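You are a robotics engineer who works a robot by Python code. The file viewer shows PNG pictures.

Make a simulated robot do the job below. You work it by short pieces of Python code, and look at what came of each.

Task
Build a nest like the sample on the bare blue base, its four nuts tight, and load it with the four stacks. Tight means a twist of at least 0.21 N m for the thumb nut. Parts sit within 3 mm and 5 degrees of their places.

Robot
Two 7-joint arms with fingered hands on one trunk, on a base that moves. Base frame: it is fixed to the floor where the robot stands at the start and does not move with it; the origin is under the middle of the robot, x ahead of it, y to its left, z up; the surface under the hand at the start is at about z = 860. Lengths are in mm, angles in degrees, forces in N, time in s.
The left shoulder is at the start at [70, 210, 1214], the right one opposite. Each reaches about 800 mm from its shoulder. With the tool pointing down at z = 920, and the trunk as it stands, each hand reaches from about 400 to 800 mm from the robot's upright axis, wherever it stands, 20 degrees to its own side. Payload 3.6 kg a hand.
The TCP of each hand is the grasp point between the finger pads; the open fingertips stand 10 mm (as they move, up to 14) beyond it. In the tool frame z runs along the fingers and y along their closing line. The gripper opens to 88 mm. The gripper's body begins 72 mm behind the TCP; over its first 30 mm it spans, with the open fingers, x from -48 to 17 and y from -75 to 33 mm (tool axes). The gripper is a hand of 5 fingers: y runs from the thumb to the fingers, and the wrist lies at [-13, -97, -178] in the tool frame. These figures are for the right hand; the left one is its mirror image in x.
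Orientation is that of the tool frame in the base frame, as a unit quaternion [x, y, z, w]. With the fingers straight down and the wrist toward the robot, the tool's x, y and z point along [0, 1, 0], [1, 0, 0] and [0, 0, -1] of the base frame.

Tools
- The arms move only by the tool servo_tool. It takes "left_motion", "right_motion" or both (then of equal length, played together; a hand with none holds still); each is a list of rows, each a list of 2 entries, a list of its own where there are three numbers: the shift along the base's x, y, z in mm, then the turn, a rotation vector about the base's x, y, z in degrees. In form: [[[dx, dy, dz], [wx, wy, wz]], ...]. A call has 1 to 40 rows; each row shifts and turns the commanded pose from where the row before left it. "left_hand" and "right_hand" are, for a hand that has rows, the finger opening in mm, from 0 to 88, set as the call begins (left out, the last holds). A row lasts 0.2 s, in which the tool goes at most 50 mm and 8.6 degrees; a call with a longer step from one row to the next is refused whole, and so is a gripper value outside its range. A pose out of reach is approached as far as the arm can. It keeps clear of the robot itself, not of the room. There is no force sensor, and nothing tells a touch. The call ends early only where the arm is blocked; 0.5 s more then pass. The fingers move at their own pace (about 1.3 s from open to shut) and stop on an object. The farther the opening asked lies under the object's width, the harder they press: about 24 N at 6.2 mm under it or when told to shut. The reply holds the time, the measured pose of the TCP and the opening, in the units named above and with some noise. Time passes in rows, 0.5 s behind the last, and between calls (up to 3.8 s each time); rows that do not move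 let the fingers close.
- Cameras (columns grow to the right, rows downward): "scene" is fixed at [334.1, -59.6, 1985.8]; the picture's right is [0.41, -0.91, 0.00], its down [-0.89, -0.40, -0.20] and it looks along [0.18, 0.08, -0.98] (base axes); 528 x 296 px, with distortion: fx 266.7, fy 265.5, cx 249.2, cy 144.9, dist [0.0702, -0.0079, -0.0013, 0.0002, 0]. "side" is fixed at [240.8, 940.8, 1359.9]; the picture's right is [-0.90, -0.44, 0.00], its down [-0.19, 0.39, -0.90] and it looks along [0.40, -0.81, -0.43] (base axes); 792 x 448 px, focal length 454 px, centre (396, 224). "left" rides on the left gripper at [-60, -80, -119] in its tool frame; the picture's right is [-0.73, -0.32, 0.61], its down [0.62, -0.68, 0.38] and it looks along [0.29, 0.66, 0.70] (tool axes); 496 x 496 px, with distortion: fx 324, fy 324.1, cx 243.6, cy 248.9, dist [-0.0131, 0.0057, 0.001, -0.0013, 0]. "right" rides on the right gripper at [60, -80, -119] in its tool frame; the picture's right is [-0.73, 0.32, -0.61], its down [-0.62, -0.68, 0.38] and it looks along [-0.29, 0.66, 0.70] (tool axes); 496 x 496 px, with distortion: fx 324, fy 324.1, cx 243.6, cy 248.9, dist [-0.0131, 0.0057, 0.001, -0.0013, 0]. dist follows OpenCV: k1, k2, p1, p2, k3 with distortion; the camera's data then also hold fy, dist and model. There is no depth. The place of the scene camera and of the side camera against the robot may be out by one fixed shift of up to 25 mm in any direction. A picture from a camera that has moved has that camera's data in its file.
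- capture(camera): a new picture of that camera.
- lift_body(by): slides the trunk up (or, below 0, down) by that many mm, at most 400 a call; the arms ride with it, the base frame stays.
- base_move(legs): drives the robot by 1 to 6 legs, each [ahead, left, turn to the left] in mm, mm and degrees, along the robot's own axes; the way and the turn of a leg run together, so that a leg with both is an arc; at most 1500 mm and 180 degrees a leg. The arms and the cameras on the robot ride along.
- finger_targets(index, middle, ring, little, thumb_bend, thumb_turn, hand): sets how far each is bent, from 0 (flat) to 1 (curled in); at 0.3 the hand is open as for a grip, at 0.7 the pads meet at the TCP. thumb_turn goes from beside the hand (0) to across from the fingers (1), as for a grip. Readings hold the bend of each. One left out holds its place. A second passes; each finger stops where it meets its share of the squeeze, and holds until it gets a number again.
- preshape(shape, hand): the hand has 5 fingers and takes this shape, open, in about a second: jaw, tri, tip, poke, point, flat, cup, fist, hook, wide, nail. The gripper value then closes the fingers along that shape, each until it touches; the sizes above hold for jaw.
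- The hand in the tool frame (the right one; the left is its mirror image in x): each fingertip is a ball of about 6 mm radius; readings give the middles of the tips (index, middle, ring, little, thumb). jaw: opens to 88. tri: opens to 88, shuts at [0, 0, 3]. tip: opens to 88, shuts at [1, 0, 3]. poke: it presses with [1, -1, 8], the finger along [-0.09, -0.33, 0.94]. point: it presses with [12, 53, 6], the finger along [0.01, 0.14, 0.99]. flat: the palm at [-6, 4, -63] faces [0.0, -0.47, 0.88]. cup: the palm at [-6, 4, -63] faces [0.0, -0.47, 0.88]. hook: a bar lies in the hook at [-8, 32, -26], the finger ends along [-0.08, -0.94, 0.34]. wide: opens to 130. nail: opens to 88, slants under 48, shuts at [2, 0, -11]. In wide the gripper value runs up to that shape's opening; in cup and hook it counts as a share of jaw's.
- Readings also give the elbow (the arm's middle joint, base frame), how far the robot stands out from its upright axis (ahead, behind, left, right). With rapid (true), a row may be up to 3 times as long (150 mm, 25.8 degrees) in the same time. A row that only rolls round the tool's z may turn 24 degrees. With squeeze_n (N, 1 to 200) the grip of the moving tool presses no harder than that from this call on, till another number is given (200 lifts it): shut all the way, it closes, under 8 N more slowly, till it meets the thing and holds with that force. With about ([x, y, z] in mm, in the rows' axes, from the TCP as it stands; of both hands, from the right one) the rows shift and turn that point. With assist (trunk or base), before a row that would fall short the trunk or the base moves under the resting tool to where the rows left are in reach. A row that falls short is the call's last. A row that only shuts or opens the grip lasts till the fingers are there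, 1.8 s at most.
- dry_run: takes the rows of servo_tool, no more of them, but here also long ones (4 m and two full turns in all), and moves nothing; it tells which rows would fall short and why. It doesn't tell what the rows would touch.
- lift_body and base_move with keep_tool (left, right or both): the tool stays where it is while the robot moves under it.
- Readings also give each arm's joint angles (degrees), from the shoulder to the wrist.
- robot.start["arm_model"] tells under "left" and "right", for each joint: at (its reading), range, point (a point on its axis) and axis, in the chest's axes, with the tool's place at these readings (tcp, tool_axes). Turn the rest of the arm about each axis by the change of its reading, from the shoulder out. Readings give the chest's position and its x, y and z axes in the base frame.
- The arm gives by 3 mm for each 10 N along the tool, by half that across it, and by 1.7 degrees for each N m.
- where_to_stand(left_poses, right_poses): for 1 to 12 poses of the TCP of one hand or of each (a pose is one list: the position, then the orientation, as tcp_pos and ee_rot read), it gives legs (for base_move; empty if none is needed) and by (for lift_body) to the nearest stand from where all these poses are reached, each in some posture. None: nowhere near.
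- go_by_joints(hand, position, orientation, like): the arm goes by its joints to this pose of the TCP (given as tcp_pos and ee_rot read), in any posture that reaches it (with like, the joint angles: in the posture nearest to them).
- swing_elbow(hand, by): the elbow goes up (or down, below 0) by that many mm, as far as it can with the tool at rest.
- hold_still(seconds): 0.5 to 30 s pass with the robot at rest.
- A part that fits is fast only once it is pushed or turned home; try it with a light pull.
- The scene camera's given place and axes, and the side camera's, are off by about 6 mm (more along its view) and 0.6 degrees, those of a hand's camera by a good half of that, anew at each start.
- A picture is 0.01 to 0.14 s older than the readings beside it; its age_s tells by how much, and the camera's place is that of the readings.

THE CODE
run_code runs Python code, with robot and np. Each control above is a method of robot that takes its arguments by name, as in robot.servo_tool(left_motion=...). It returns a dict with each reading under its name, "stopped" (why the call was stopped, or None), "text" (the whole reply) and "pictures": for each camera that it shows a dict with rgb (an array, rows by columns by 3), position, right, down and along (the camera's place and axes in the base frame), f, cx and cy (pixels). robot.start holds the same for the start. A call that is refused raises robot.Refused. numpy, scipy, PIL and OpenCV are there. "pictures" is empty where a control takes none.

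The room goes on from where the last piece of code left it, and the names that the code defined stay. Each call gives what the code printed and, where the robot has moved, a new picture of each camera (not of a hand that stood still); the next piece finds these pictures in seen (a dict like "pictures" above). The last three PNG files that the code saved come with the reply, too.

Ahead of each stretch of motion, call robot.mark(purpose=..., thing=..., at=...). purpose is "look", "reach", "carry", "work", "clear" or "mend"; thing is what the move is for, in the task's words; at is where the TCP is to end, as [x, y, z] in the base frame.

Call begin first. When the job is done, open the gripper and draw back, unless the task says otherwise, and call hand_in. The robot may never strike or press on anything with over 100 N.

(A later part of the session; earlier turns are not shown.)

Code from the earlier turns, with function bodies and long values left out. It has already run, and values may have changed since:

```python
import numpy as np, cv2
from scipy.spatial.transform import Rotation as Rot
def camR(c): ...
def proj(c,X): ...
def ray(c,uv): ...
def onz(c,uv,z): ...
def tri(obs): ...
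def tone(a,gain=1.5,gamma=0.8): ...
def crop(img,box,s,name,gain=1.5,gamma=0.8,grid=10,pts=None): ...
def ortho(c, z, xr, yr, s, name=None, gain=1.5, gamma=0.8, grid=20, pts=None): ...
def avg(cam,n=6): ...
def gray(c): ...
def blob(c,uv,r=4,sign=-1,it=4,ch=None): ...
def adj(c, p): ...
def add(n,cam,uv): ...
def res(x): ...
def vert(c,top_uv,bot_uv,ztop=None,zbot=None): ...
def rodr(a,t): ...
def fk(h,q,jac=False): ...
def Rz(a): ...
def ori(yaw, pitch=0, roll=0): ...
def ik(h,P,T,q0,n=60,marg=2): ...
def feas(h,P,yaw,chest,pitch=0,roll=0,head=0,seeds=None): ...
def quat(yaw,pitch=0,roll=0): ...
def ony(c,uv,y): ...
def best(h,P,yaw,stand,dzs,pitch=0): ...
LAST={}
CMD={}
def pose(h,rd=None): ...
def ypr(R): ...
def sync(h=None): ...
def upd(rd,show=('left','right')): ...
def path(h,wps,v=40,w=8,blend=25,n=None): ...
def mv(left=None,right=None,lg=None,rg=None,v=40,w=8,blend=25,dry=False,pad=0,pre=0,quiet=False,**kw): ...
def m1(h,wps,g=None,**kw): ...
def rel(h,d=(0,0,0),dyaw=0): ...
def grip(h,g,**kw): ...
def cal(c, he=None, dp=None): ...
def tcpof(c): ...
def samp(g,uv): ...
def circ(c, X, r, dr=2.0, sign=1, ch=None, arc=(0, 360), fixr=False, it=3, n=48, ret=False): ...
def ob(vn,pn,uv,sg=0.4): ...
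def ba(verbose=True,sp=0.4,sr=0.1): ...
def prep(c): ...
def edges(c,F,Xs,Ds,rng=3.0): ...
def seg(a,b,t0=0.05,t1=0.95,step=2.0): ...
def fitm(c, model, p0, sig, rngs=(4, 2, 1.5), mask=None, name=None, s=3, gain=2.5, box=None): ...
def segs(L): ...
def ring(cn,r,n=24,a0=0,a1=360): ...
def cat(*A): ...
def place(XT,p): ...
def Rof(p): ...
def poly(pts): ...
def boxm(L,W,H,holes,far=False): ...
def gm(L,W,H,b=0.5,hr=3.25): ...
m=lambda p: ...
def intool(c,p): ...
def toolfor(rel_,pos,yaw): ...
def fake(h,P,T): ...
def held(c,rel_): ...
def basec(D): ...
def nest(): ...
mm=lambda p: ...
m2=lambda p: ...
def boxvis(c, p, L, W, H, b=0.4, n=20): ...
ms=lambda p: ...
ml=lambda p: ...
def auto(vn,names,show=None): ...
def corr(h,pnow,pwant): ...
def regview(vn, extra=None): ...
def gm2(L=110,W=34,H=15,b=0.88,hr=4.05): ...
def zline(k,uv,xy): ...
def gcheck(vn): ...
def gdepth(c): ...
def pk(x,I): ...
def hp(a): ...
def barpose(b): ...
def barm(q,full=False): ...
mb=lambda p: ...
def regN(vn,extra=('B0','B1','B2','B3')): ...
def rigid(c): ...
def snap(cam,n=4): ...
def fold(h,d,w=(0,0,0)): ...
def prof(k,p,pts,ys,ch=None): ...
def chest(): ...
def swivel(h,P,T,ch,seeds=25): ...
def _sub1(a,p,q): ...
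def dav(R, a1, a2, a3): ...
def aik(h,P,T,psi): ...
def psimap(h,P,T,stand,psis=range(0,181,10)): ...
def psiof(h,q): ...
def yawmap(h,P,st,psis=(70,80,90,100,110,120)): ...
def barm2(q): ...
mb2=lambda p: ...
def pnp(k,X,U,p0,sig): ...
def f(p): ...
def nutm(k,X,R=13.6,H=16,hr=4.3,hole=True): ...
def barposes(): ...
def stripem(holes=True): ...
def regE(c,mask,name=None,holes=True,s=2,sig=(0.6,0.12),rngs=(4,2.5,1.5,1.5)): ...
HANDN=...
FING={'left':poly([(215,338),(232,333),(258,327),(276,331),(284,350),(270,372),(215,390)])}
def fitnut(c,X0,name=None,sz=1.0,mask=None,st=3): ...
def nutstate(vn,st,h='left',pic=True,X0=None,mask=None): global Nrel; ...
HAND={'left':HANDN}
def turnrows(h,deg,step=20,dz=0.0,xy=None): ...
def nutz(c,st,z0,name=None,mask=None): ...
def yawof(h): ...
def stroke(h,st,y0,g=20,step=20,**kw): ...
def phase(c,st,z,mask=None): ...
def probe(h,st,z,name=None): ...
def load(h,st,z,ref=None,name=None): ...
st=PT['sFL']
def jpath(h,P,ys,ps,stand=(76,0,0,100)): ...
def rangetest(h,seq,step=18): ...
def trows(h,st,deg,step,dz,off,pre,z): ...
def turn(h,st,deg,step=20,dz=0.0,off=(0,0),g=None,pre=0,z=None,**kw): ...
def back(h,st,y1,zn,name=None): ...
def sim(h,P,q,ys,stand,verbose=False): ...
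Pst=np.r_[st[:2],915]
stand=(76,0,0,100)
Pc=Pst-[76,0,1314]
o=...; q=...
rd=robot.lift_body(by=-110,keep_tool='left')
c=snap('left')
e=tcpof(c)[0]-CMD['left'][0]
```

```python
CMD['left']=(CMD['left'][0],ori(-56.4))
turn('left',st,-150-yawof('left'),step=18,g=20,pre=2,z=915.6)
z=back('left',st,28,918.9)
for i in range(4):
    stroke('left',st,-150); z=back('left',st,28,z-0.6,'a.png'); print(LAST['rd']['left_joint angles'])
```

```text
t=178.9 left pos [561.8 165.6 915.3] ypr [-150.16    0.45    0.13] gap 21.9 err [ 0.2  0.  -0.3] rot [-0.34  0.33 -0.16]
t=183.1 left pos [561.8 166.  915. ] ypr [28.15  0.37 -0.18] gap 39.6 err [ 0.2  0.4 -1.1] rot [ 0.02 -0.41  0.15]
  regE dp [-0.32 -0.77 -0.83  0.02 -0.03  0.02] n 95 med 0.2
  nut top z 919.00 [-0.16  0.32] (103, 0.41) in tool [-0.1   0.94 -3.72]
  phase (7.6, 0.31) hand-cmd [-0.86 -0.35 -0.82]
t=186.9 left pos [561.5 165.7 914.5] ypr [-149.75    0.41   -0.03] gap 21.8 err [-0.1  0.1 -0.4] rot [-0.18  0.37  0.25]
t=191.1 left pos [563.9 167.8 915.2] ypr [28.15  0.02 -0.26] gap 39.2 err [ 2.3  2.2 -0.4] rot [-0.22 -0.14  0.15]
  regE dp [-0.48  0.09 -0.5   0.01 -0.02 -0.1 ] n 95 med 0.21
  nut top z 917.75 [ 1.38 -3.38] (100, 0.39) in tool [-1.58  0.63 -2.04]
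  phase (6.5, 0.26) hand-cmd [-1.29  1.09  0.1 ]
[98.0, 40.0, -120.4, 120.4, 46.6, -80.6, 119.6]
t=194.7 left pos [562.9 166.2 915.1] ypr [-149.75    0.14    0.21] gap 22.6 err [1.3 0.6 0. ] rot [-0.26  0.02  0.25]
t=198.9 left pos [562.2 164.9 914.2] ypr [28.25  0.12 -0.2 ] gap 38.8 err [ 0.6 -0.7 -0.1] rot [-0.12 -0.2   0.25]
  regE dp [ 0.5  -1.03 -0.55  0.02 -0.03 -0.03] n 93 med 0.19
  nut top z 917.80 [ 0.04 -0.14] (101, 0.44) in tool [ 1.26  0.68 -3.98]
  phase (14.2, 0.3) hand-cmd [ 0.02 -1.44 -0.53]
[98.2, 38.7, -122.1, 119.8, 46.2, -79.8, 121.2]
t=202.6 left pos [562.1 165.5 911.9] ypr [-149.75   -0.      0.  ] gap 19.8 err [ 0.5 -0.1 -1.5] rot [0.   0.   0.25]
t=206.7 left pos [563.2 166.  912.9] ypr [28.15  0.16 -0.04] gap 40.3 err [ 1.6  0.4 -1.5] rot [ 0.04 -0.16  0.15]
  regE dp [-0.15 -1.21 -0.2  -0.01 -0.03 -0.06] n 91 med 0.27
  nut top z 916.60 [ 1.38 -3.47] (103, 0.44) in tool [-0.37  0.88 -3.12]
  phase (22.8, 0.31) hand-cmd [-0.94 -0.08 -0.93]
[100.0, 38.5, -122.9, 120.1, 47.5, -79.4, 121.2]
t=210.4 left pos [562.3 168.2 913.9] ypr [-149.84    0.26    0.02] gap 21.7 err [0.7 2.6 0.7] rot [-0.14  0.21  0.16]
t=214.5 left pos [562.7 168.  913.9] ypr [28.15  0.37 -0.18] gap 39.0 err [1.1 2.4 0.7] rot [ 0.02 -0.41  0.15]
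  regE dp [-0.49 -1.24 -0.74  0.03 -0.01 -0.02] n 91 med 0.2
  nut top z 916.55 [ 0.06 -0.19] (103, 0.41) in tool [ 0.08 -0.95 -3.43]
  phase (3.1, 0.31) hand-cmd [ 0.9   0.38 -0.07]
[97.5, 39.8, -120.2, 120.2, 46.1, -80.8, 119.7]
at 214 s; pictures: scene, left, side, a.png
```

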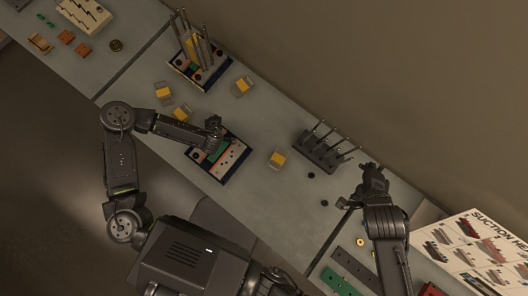

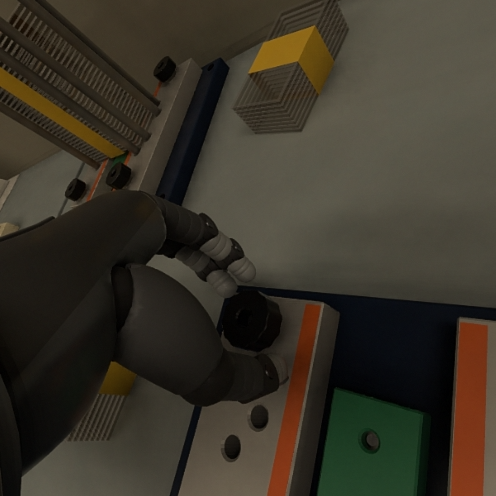

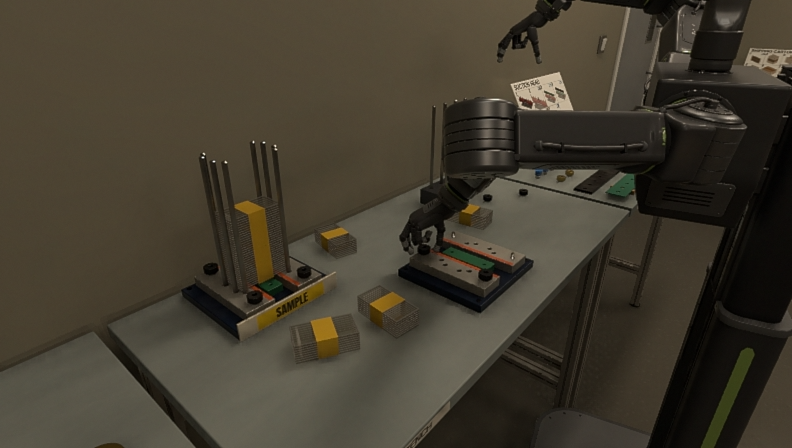

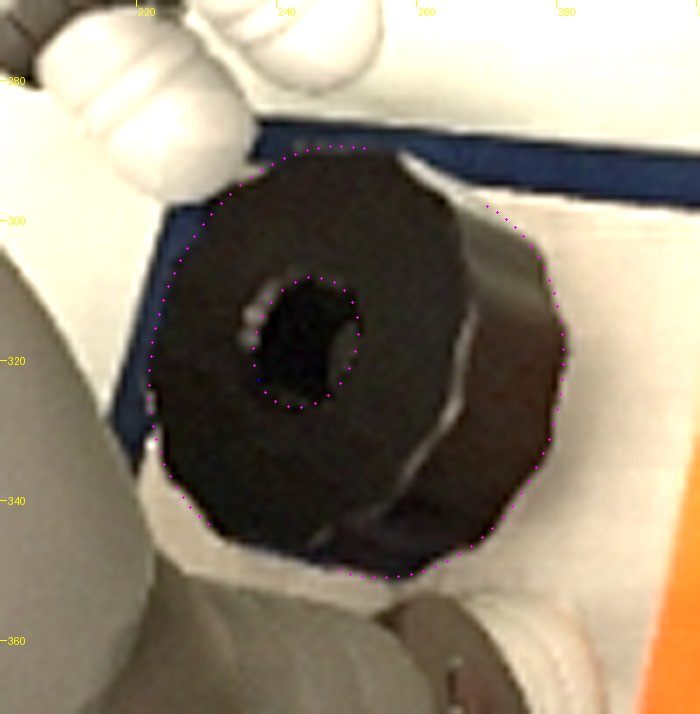

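```python
import inspect
miss=[]
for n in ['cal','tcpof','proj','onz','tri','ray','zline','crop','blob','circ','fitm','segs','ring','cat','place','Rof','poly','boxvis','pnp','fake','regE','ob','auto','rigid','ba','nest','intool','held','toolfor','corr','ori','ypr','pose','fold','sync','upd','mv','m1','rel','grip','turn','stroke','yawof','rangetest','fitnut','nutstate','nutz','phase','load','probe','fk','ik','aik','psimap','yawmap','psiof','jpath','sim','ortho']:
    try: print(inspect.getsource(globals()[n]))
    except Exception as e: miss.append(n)
print(miss)
```

```text
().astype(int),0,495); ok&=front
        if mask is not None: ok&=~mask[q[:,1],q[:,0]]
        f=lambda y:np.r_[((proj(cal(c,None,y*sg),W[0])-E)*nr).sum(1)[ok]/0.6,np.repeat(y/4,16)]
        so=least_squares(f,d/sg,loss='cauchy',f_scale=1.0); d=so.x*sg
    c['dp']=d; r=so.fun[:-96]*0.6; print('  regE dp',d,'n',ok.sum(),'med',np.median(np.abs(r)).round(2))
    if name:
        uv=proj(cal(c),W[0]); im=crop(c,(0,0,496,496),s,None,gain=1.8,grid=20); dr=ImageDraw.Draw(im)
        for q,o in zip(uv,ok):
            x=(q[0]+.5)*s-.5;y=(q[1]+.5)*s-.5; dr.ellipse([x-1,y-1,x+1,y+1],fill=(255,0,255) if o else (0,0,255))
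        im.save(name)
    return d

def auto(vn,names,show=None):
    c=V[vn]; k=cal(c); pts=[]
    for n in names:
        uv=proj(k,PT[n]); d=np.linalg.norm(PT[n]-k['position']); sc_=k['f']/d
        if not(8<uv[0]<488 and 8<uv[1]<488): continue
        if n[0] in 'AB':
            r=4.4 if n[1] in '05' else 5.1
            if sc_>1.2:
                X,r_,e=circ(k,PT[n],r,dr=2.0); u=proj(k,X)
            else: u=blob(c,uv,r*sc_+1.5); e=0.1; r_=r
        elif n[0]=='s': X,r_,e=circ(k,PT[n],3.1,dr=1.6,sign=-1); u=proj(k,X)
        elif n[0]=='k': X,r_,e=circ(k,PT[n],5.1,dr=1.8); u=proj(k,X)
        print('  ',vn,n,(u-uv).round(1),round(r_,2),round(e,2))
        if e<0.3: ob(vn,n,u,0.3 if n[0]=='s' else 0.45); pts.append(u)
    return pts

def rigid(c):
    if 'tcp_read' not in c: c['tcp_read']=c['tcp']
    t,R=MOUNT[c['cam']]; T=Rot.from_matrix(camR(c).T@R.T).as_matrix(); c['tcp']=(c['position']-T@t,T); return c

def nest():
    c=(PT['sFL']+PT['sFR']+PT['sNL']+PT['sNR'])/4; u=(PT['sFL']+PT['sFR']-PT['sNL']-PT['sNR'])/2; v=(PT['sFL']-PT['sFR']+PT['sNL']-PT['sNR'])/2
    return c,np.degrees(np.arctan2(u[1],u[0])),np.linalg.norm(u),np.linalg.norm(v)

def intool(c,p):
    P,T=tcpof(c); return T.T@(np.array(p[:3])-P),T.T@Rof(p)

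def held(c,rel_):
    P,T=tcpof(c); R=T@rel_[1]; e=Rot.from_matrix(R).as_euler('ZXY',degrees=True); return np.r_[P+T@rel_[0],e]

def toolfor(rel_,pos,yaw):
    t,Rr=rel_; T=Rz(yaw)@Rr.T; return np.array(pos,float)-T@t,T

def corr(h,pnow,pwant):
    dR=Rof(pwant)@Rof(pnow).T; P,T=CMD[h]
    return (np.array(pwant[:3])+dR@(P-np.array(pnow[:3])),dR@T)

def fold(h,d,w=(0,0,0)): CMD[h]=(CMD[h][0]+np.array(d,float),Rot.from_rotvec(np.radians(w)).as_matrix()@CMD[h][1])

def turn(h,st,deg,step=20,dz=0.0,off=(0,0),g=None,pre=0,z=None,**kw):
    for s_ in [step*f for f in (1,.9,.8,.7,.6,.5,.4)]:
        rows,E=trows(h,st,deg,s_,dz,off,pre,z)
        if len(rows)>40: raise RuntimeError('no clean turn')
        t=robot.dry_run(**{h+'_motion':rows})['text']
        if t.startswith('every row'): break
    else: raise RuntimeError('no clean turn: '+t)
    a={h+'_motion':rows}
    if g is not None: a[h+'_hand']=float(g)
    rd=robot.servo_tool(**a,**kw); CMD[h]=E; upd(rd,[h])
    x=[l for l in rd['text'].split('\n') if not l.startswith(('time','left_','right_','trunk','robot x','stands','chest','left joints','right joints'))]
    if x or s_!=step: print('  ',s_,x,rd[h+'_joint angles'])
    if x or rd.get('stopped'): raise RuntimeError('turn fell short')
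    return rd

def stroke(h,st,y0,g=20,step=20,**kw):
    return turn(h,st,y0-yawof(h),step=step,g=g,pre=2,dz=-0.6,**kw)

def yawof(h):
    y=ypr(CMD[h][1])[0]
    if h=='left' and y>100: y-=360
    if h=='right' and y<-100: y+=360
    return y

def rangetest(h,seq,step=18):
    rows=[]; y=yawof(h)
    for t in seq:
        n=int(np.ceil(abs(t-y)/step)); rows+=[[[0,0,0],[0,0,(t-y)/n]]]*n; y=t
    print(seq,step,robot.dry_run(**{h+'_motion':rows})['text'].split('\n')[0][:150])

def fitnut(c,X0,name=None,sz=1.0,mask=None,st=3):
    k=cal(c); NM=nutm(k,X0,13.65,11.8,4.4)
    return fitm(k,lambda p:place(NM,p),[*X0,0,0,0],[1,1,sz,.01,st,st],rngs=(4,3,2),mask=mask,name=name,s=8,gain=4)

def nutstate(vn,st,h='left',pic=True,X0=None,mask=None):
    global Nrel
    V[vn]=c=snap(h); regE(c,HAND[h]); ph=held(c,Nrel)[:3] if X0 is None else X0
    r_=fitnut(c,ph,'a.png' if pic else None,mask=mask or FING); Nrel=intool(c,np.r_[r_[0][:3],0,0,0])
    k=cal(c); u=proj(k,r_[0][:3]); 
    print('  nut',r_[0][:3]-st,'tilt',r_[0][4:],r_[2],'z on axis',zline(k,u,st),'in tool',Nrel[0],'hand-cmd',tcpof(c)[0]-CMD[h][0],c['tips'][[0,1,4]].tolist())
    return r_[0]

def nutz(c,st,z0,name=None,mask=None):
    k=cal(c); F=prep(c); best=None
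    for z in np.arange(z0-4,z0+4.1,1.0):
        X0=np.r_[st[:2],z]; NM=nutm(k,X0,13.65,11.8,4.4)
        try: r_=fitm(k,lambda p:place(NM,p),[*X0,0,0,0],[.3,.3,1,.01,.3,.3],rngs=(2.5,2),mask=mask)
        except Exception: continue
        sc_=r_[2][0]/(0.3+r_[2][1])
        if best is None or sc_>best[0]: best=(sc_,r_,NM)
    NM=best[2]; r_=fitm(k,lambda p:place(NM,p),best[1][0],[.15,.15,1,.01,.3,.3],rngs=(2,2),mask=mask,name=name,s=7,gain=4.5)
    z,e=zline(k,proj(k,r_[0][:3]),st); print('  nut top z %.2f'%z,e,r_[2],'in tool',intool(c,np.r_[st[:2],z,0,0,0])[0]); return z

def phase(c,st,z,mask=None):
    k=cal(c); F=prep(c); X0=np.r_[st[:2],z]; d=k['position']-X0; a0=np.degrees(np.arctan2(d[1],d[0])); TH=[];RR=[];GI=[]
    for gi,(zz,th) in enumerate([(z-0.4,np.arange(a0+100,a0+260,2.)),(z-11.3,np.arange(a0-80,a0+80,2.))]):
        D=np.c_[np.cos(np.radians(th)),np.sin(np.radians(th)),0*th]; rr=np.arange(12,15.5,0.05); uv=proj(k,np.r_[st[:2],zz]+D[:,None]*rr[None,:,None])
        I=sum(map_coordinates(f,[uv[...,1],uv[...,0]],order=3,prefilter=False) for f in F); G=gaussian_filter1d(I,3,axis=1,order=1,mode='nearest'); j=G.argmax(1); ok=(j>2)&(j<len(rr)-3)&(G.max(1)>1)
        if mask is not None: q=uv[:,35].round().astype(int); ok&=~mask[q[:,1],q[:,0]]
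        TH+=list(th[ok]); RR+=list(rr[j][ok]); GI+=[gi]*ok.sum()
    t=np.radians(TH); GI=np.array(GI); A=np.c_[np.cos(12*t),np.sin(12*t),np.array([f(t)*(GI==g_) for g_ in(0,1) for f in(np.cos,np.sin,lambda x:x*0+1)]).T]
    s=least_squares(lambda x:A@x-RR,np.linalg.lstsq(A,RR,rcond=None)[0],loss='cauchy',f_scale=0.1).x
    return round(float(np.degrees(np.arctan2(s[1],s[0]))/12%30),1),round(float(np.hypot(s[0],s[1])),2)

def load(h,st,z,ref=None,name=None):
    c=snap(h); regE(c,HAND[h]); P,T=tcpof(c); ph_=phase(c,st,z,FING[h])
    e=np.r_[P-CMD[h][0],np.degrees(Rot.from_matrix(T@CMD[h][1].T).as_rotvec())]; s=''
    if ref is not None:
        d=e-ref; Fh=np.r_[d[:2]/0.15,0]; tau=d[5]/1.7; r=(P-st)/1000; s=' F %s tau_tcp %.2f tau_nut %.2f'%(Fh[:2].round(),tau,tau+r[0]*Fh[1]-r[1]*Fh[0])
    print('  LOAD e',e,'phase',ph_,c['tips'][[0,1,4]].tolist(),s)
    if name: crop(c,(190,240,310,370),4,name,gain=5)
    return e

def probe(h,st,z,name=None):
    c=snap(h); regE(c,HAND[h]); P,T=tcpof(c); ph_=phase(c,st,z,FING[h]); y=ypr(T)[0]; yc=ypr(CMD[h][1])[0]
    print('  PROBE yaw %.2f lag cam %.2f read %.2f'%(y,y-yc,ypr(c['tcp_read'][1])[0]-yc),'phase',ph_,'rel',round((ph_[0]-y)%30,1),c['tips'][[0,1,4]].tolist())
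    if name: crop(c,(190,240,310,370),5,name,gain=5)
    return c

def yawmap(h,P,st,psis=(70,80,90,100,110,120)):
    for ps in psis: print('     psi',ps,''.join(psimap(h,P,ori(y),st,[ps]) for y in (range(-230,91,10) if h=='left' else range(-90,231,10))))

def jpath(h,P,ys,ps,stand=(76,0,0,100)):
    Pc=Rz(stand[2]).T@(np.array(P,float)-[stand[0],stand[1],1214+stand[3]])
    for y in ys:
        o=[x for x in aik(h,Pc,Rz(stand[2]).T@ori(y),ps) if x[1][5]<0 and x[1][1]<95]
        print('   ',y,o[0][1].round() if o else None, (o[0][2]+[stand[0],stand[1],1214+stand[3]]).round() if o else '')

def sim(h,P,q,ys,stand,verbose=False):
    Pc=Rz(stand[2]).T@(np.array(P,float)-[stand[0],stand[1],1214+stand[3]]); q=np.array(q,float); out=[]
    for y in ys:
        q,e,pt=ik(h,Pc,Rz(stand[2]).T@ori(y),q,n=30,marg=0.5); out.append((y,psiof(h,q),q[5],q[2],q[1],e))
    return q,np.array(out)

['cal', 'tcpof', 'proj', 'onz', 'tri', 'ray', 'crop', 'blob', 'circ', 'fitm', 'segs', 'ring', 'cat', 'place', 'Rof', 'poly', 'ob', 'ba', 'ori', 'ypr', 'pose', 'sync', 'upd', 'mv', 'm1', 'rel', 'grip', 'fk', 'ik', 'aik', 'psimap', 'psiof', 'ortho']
at 214 s; pictures: none, as the robot has not moved
```

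```python
robot.mark(purpose='work',thing='far-left thumb nut',at=[float(st[0]),float(st[1]),912.5])
for i in range(2):
    stroke('left',st,-150); z=back('left',st,28,z-0.6,'a.png')
print(z)
```

```text
t=218.2 left pos [563.3 166.3 911.8] ypr [-150.     -0.06    0.1 ] gap 20.8 err [ 1.7  0.7 -0.7] rot [-0.06 -0.1  -0.  ]
t=222.4 left pos [563.4 166.  912.9] ypr [28.15  0.02 -0.26] gap 38.9 err [ 1.8  0.4 -0.2] rot [-0.22 -0.14  0.15]
  regE dp [ 0.67  0.43 -0.43  0.01 -0.02  0.02] n 91 med 0.19
  nut top z 915.95 [ 0.04 -0.16] (99, 0.39) in tool [ 0.78 -0.69 -2.64]
  phase (7.5, 0.3) hand-cmd [ 0.98 -0.37  0.16]
t=226.1 left pos [561.8 166.4 911.3] ypr [-150.      0.26    0.02] gap 19.6 err [ 0.2  0.8 -1.4] rot [-0.14  0.21 -0.  ]
t=230.2 left pos [562.4 166.6 913.4] ypr [27.99 -0.06  0.1 ] gap 39.9 err [0.8 1.  0.9] rot [ 0.06  0.1  -0.01]
  regE dp [ 0.15 -1.27 -0.57 -0.   -0.04 -0.  ] n 93 med 0.2
  nut top z 915.25 [-0.01 -0.04] (102, 0.4) in tool [ 0.11  0.02 -2.52]
  phase (15.1, 0.29) hand-cmd [ 0.03 -0.11  0.18]
915.2499999999316
at 230 s; pictures: scene, side, a.png
```

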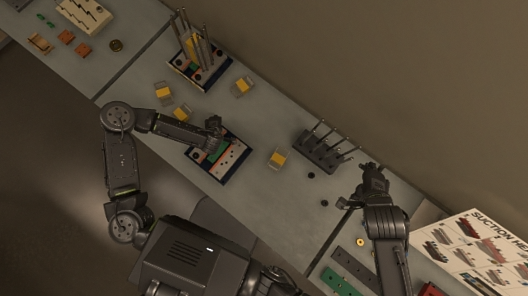

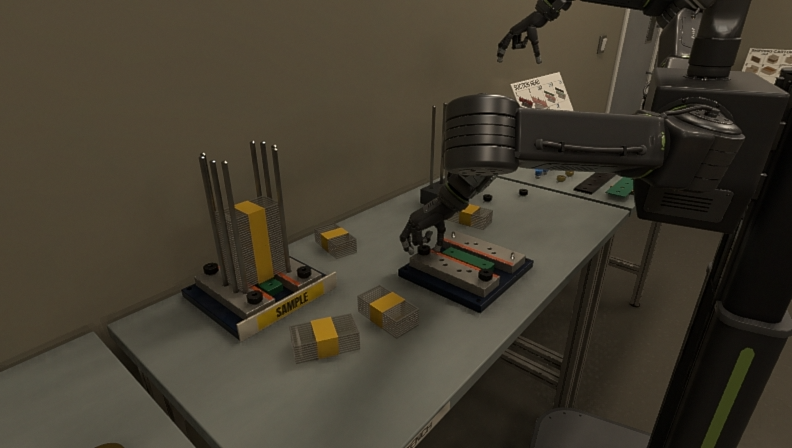

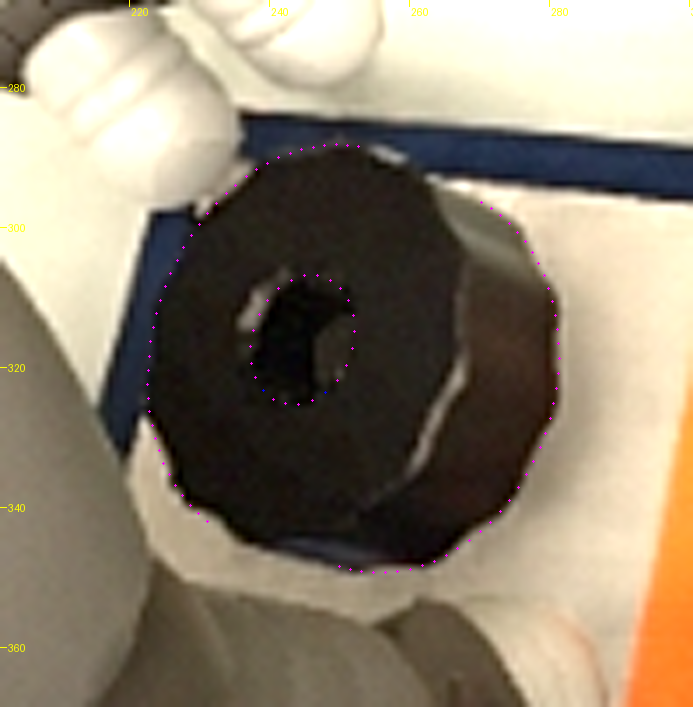

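```python
def tipsof(h): 
    rd=LAST['rd']; return np.array(rd[h+'_fingertips'])[[0,1,4]].round(1).tolist()
def lag(h):
    rd=LAST['rd']; P,T=pose(h); return round(float(np.degrees(Rot.from_matrix(T@CMD[h][1].T).as_rotvec())[2]),2)
print(CMD['left'][0]-st)
rd=turn('left',st,-110,step=20,g=16,pre=2,dz=-0.6); print(tipsof('left'),lag('left'))
c=probe('left',st,z-0.38,'a.png')
```

```text
[ 0.02 -0.07  3.39]
t=233.2 left pos [562.6 166.9 911.7] ypr [-81.74   0.12   0.11] gap 20.8 err [ 1.   1.3 -0.4] rot [-0.11 -0.12  0.26]
[[-7.9, 16.4, 3.4], [7.3, 16.9, 1.8], [-0.9, -16.4, 0.8]] 0.26
  regE dp [ 0.47  0.18  0.14 -0.01  0.05 -0.11] n 199 med 0.33
  PROBE yaw -81.83 lag cam 0.17 read 0.26 phase (24.4, 0.31) rel 16.2 [[-7.9, 16.4, 3.4], [7.3, 16.9, 1.8], [-0.9, -16.4, 0.8]]
at 233 s; pictures: scene, left, side, a.png
```

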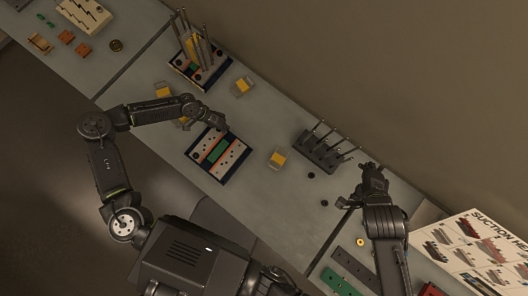

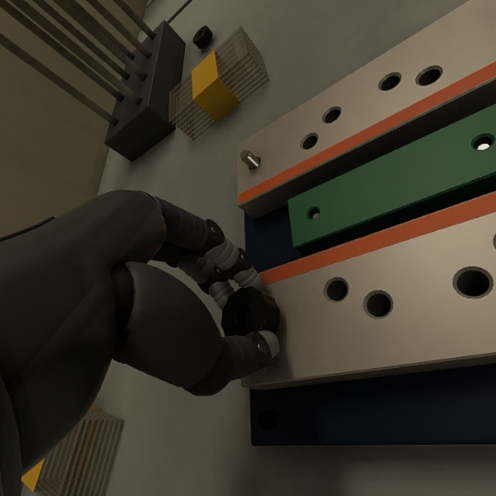

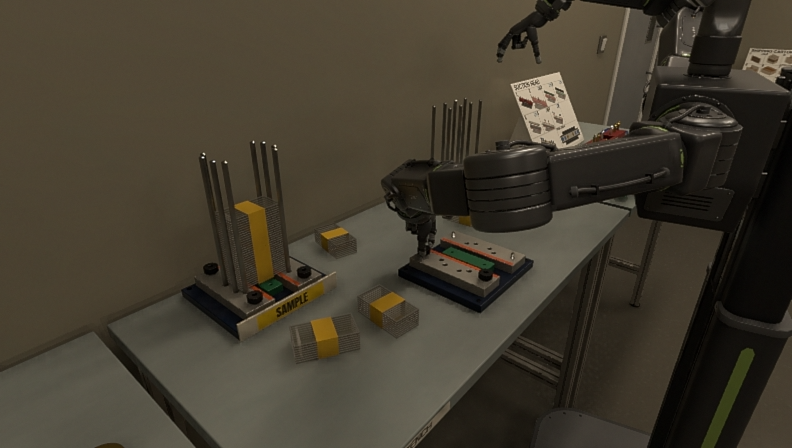

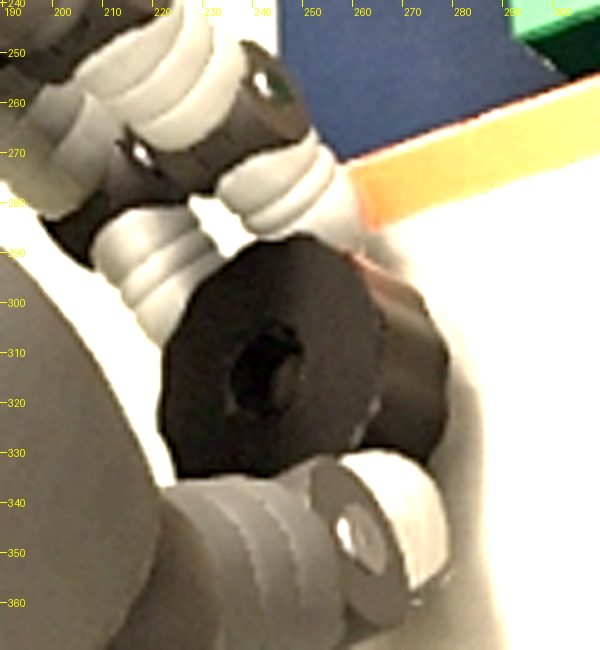

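```python
for d in (-34,-34):
    rd=turn('left',st,d,step=12,g=12,dz=-0.1); t_=tipsof('left'); print(t_,lag('left'))
    c=probe('left',st,914.8,'a.png')
    if t_[2][0]<-4: break
```

```text
t=234.6 left pos [562.9 167.  911.5] ypr [-116.13    0.36   -0.03] gap 20.3 err [ 1.3  1.4 -0.5] rot [-0.31  0.19 -0.13]
[[-7.2, 16.3, 2.2], [6.4, 17.4, 1.3], [-0.9, -16.4, 0.8]] -0.13
  regE dp [-0.37  0.41 -0.45  0.09  0.05 -0.17] n 228 med 0.39
  PROBE yaw -116.06 lag cam -0.06 read -0.13 phase (18.7, 0.29) rel 14.8 [[-7.2, 16.3, 2.2], [6.4, 17.4, 1.3], [-0.9, -16.4, 0.8]]
t=236.0 left pos [562.1 167.2 910.9] ypr [-149.75    0.13    0.47] gap 20.4 err [ 0.5  1.6 -1. ] rot [-0.47 -0.13  0.25]
[[-6.9, 14.9, 3.3], [6.4, 15.9, 2.4], [-0.9, -16.4, 0.8]] 0.25
  regE dp [ 1.05 -0.4  -0.58  0.02 -0.    0.03] n 172 med 0.31
  PROBE yaw -149.69 lag cam 0.31 read 0.25 phase (16.1, 0.29) rel 15.8 [[-6.9, 14.9, 3.3], [6.4, 15.9, 2.4], [-0.9, -16.4, 0.8]]
at 236 s; pictures: scene, left, side, a.png
```

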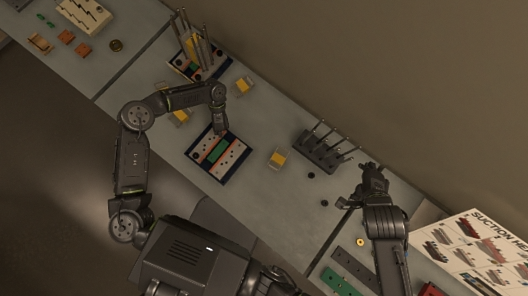

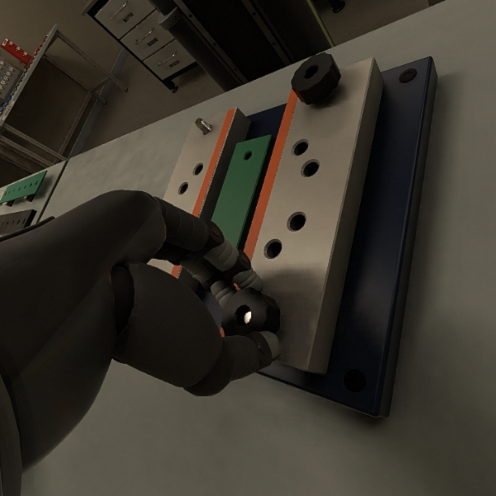

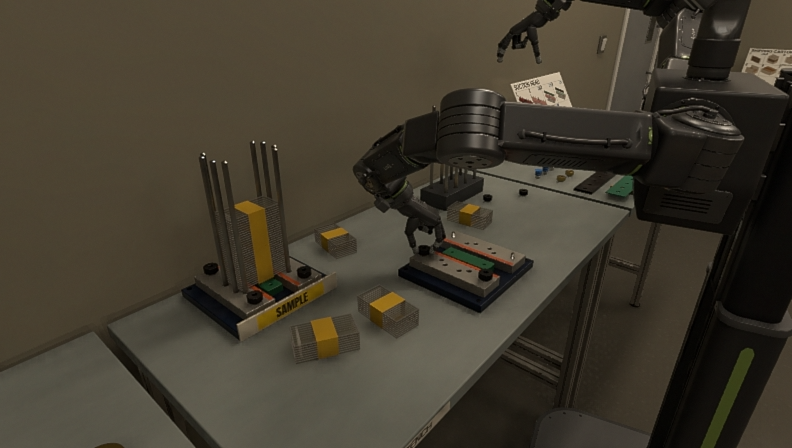

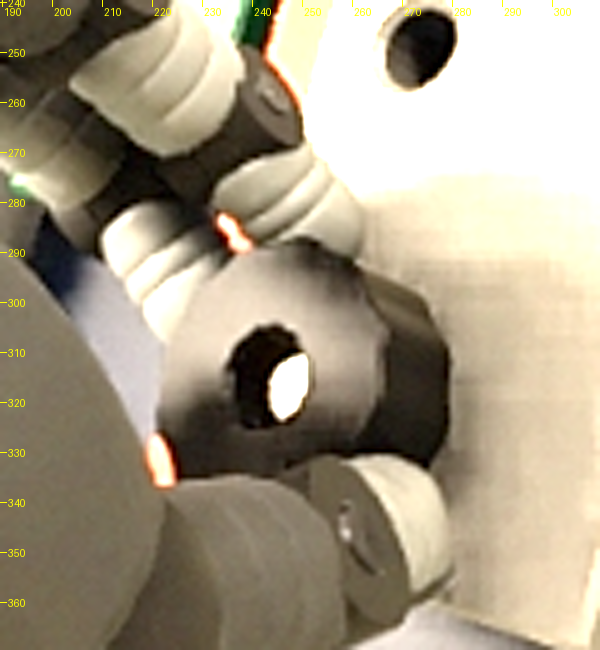

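```python
z=back('left',st,28,914.65,'b.png')
print(CMD['left'][0]-st)
def seat(h,st,z,steps,g=12):
    for i,d in enumerate(steps):
        rd=turn(h,st,d,step=12,g=g,dz=-0.1,pre=2 if (i==0 and LAST['rd'][h+'_gap']>30) else 0) if (h+'_gap') in LAST['rd'] else turn(h,st,d,step=12,g=g,dz=-0.1,pre=2 if i==0 else 0)
        t_=tipsof(h); c=probe(h,st,z,'a.png')
        if abs(t_[2][0])>3.5: return True
    return False
print([k for k in LAST['rd'].keys()])
print(seat('left',st,914.6,[-36,-36,-36]))
```

```text
t=240.1 left pos [561.8 167.1 912.2] ypr [28.25 -0.02  0.26] gap 40.3 err [0.2 1.5 0.4] rot [0.22 0.14 0.25]
  regE dp [-0.15 -0.27 -1.32  0.02 -0.06 -0.14] n 94 med 0.37
  nut top z 914.05 [ 1.09 -2.75] (103, 0.36) in tool [-1.61  1.69 -2.81]
  phase (11.6, 0.28) hand-cmd [-2.26  0.63 -0.6 ]
[-1.58  0.44  2.14]
['stopped', 'text', 'time', 'left_tcp_pos', 'left_ee_rot', 'left_finger_gap', 'left_shape', 'left_bend', 'left_fingertips', 'left_joint angles', 'left_elbow', 'right_tcp_pos', 'right_ee_rot', 'right_finger_gap', 'right_shape', 'right_bend', 'right_fingertips', 'right_joint angles', 'right_elbow', "left joints allow a turn about the tool's z of", 'trunk travel left (down, up)', 'robot x, y, heading', 'stands out', 'chest position', 'chest axes', 'pictures']
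t=242.5 left pos [562.3 166.7 911.8] ypr [-8.19  0.06  0.25] gap 19.1 err [0.7 1.1 0.5] rot [ 0.24 -0.1  -0.19]
  regE dp [ 0.01 -1.81 -0.88  0.05 -0.02  0.01] n 100 med 0.11
  PROBE yaw -8.20 lag cam -0.20 read -0.19 phase (6.7, 0.3) rel 14.9 [[-6.5, 15.0, 3.1], [8.6, 15.1, 2.8], [0.2, -16.9, 2.2]]
t=244.0 left pos [561.9 165.7 912.1] ypr [-44.1    0.04   0.11] gap 15.5 err [0.3 0.1 0.9] rot [ 0.04 -0.11 -0.1 ]
  regE dp [ 0.98 -1.27 -0.2   0.02  0.01  0.03] n 144 med 0.3
  PROBE yaw -44.07 lag cam -0.07 read -0.10 phase (26.9, 0.29) rel 11.0 [[-9.6, 13.3, 3.1], [8.1, 13.3, 3.4], [-0.3, -15.9, 1.9]]
t=245.4 left pos [562.2 165.9 912.4] ypr [-79.67   0.17   0.56] gap 16.3 err [0.6 0.3 1.3] rot [-0.06 -0.58  0.33]
  regE dp [ 0.38  0.16 -0.7   0.05  0.01 -0.05] n 190 med 0.29
  PROBE yaw -79.61 lag cam 0.39 read 0.33 phase (4.4, 0.29) rel 24.0 [[-7.0, 15.8, 4.5], [8.3, 13.2, 2.3], [-3.5, -15.0, 2.9]]
False
at 245 s; pictures: scene, left, side, b.png, a.png
```

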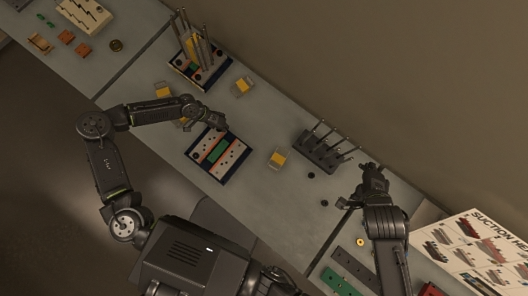

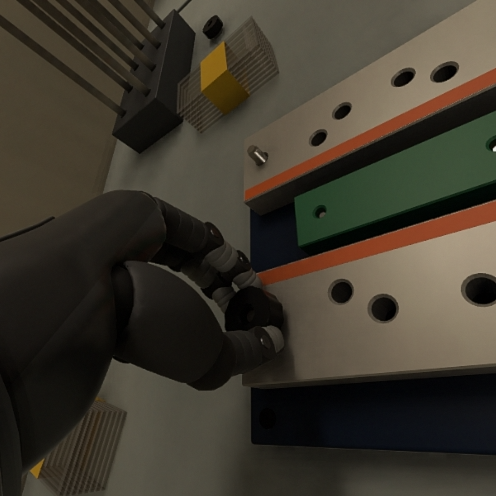

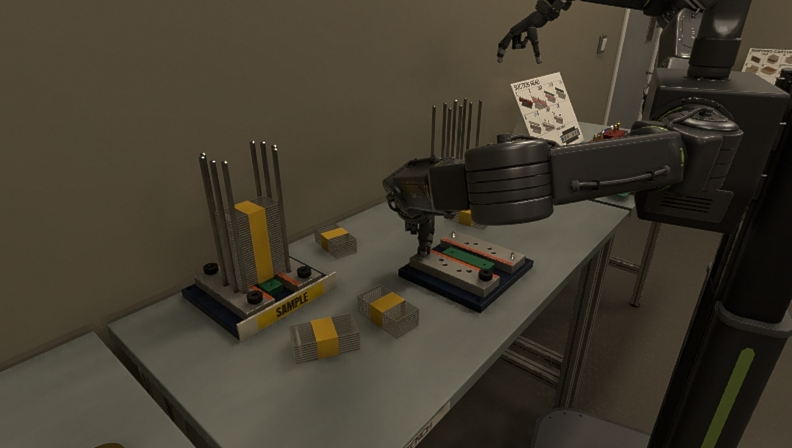

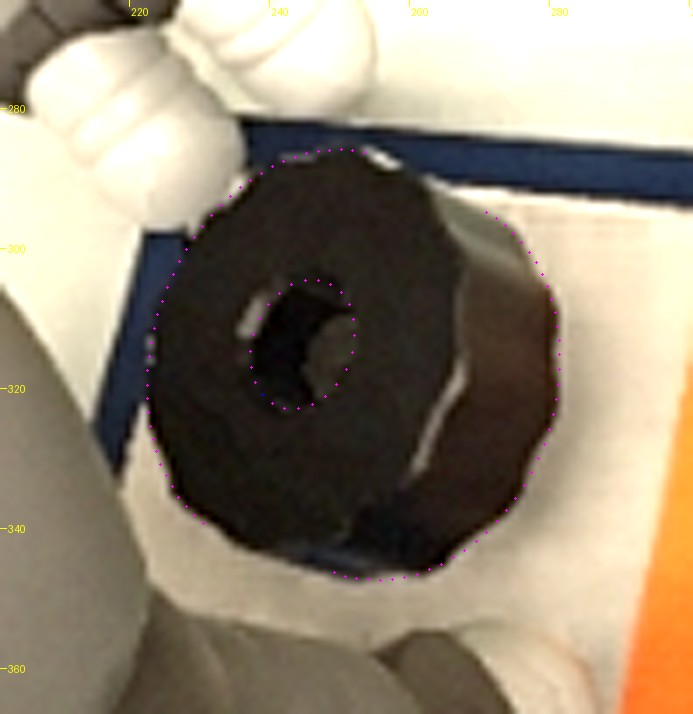

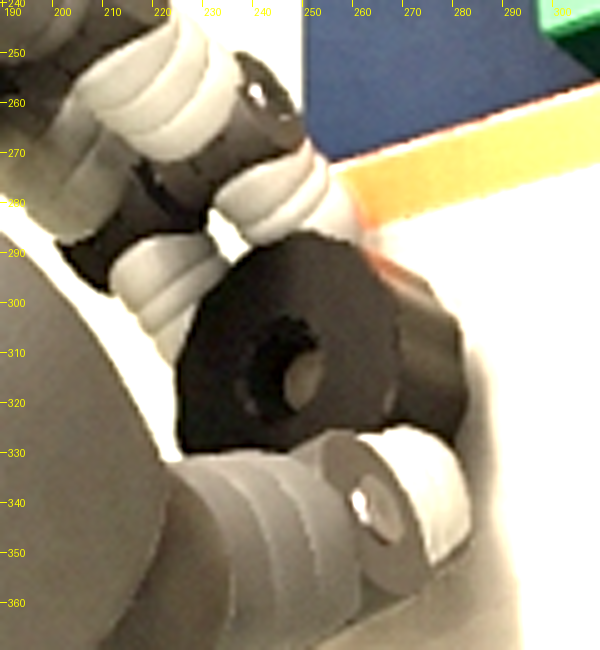

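```python
c=snap('left'); regE(c,HAND['left'],'b.png'); P,T=tcpof(c); print(P-st, ypr(T), CMD['left'][0]-st, c['tcp_read'][0]-st)
zz=nutz(c,st,914.5,'a.png',mask=FING['left']); print(phase(c,st,zz,FING['left']))
print(LAST['rd']['text'])
```

```text
regE dp [ 0.39  0.15 -0.7   0.05  0.   -0.05] n 190 med 0.29
[1.38 0.32 2.03] [-79.62   0.23   0.5 ] [0.   0.   1.84] [0.61 0.33 3.11]
  nut top z 914.50 [ 0.11 -0.28] (100, 0.37) in tool [-1.39  0.08 -3.19]
(4.5, 0.29)
time: 245.4
left_tcp_pos: [562.2, 165.9, 912.4]
left_ee_rot: [0.996, 0.09, 0.005, 0.001]
left_finger_gap: 16.3
left_shape: tri
left_bend: [0.61, 0.64, 1.0, 1.0, 0.62, 0.99]
left_fingertips: [[-7.0, 15.8, 4.5], [8.3, 13.2, 2.3], [21.6, -4.2, -55.2], [30.7, -4.7, -59.0], [-3.5, -15.0, 2.9]]
left_joint angles: [93.5, 54.6, -112.5, 101.4, 117.2, -41.2, -50.3]
left_elbow: [345.5, 446.4, 1190.9]
right_tcp_pos: [510.9, -323.1, 1243.7]
right_ee_rot: [0.707, 0.707, 0.0, -0.001]
right_finger_gap: 86.5
right_shape: tri
right_bend: [0.31, 0.3, 0.95, 0.96, 0.3, 0.97]
right_fingertips: [[6.8, 49.1, 2.2], [-6.5, 49.1, 3.3], [-20.9, -6.5, -46.4], [-31.2, -7.5, -51.6], [-0.4, -49.7, 1.2]]
right_joint angles: [6.2, 123.3, 19.7, 113.7, 111.7, -65.8, 33.6]
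right_elbow: [155.3, -462.8, 1367.5]
left joints allow a turn about the tool's z of: [80.0, -20.0]
trunk travel left (down, up): [-724.0, 216.0]
robot x, y, heading: [74.0, 3.0, -0.2]
stands out: [542.0, 267.0, 518.0, 540.0]
chest position: [76.4, -0.1, 1187.5]
chest axes: [[1.0, 0.0, -0.0018], [0.0, 1.0, 0.0006], [0.0018, -0.0006, 1.0]]
at 245 s; pictures: b.png, a.png
```

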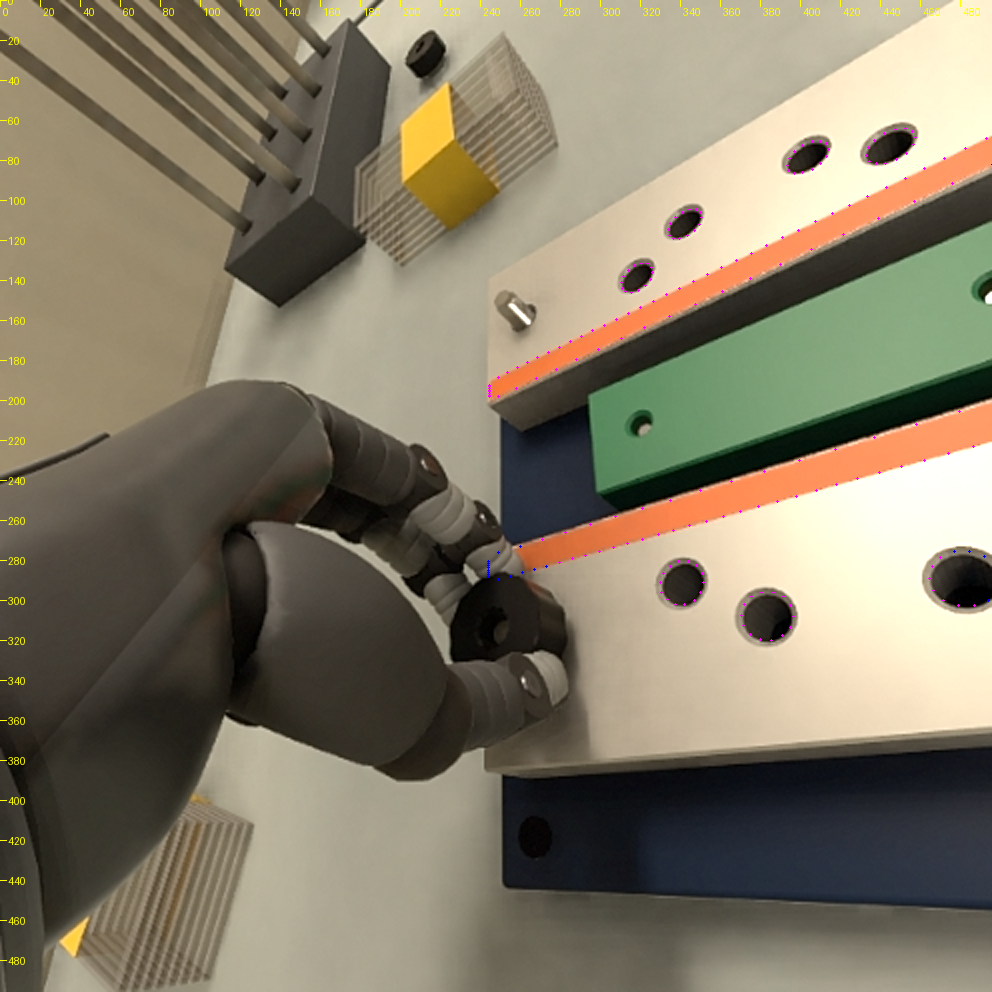

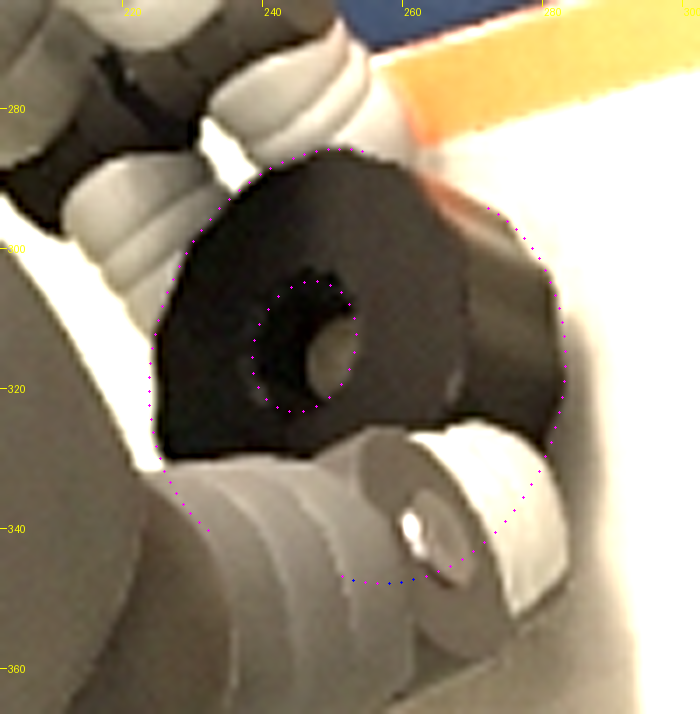

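```python
fold('left',[1.2,0.3,0])
def yawfk(h):
    q=np.array(LAST['rd'][h+'_joint angles']); return q
rd=turn('left',st,-22,step=11,g=12,z=911.5); print(tipsof('left'),lag('left'),rd['left_joint angles'])
c=probe('left',st,914.5,'a.png'); print(tcpof(c)[0]-st)
```

```text
t=246.5 left pos [563.3 168.4 911.8] ypr [-101.36    0.19    0.36] gap 16.2 err [1.7 2.8 0.3] rot [-0.26 -0.32  0.64]
[[-8.4, 16.8, 3.6], [8.3, 13.2, 2.3], [0.1, -14.8, 1.8]] 0.64 [90.3, 49.5, -107.6, 91.6, 127.4, -57.4, -76.0]
  regE dp [-0.17 -0.81 -1.59 -0.06  0.06 -0.16] n 231 med 0.3
  PROBE yaw -101.57 lag cam 0.43 read 0.64 phase (26.2, 0.28) rel 7.8 [[-8.4, 16.8, 3.6], [8.3, 13.2, 2.3], [0.1, -14.8, 1.8]]
[ 2.57 -0.2   1.13]
at 247 s; pictures: scene, left, side, a.png
```

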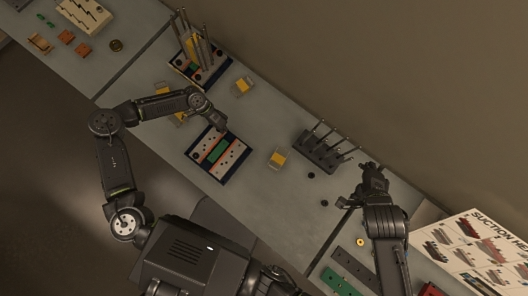

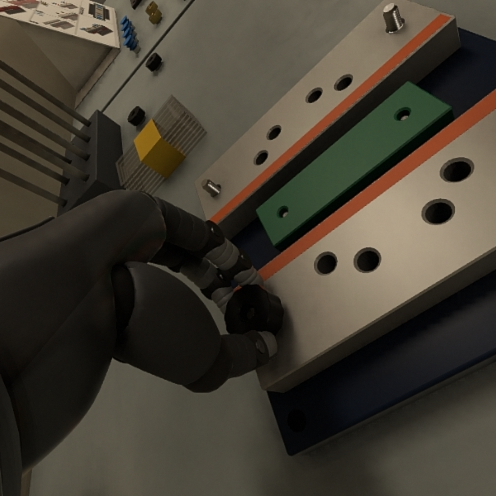

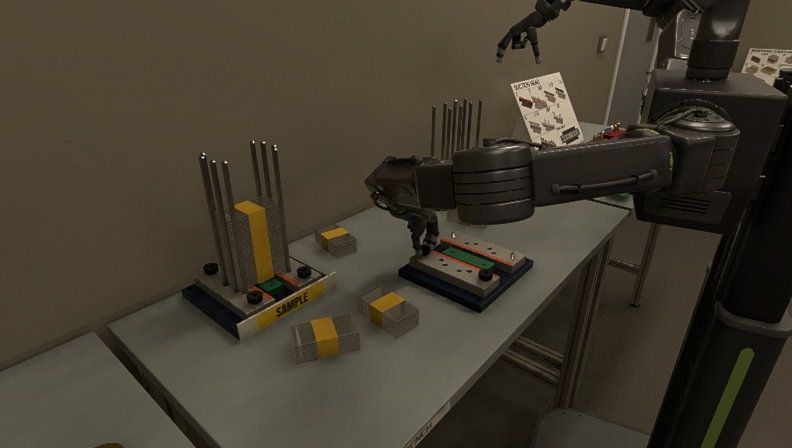

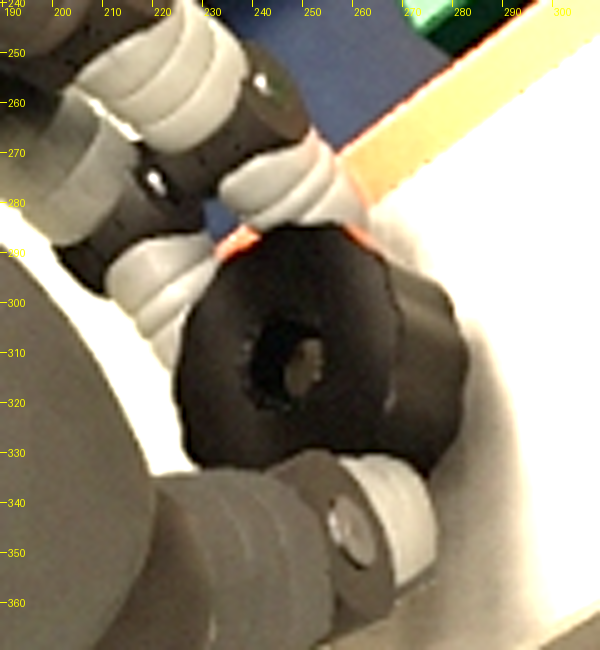

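```python
rd=turn('left',st,-22,step=11,g=12); print(tipsof('left'),lag('left'),rd['left_joint angles'])
c=probe('left',st,914.5,'a.png'); print(tcpof(c)[0]-st); cA=c; qA=rd['left_joint angles']
```

```text
t=247.7 left pos [565.4 162.  910. ] ypr [-123.97    0.11    0.03] gap 13.9 err [ 3.8 -3.6 -1.5] rot [-0.11  0.03  0.03]
[[-7.8, 14.7, 3.2], [6.8, 9.3, 1.9], [11.7, -7.4, -1.5]] 0.03 [88.6, 42.1, -105.6, 81.9, 130.0, -73.1, -95.8]
  regE dp [ 0.04  0.44  0.29 -0.03 -0.    0.05] n 225 med 0.28
  PROBE yaw -123.82 lag cam 0.18 read 0.03 phase (20.3, 0.29) rel 24.1 [[-7.8, 14.7, 3.2], [6.8, 9.3, 1.9], [11.7, -7.4, -1.5]]
[ 3.32 -4.72  0.49]
at 248 s; pictures: scene, right, left, side, a.png
```

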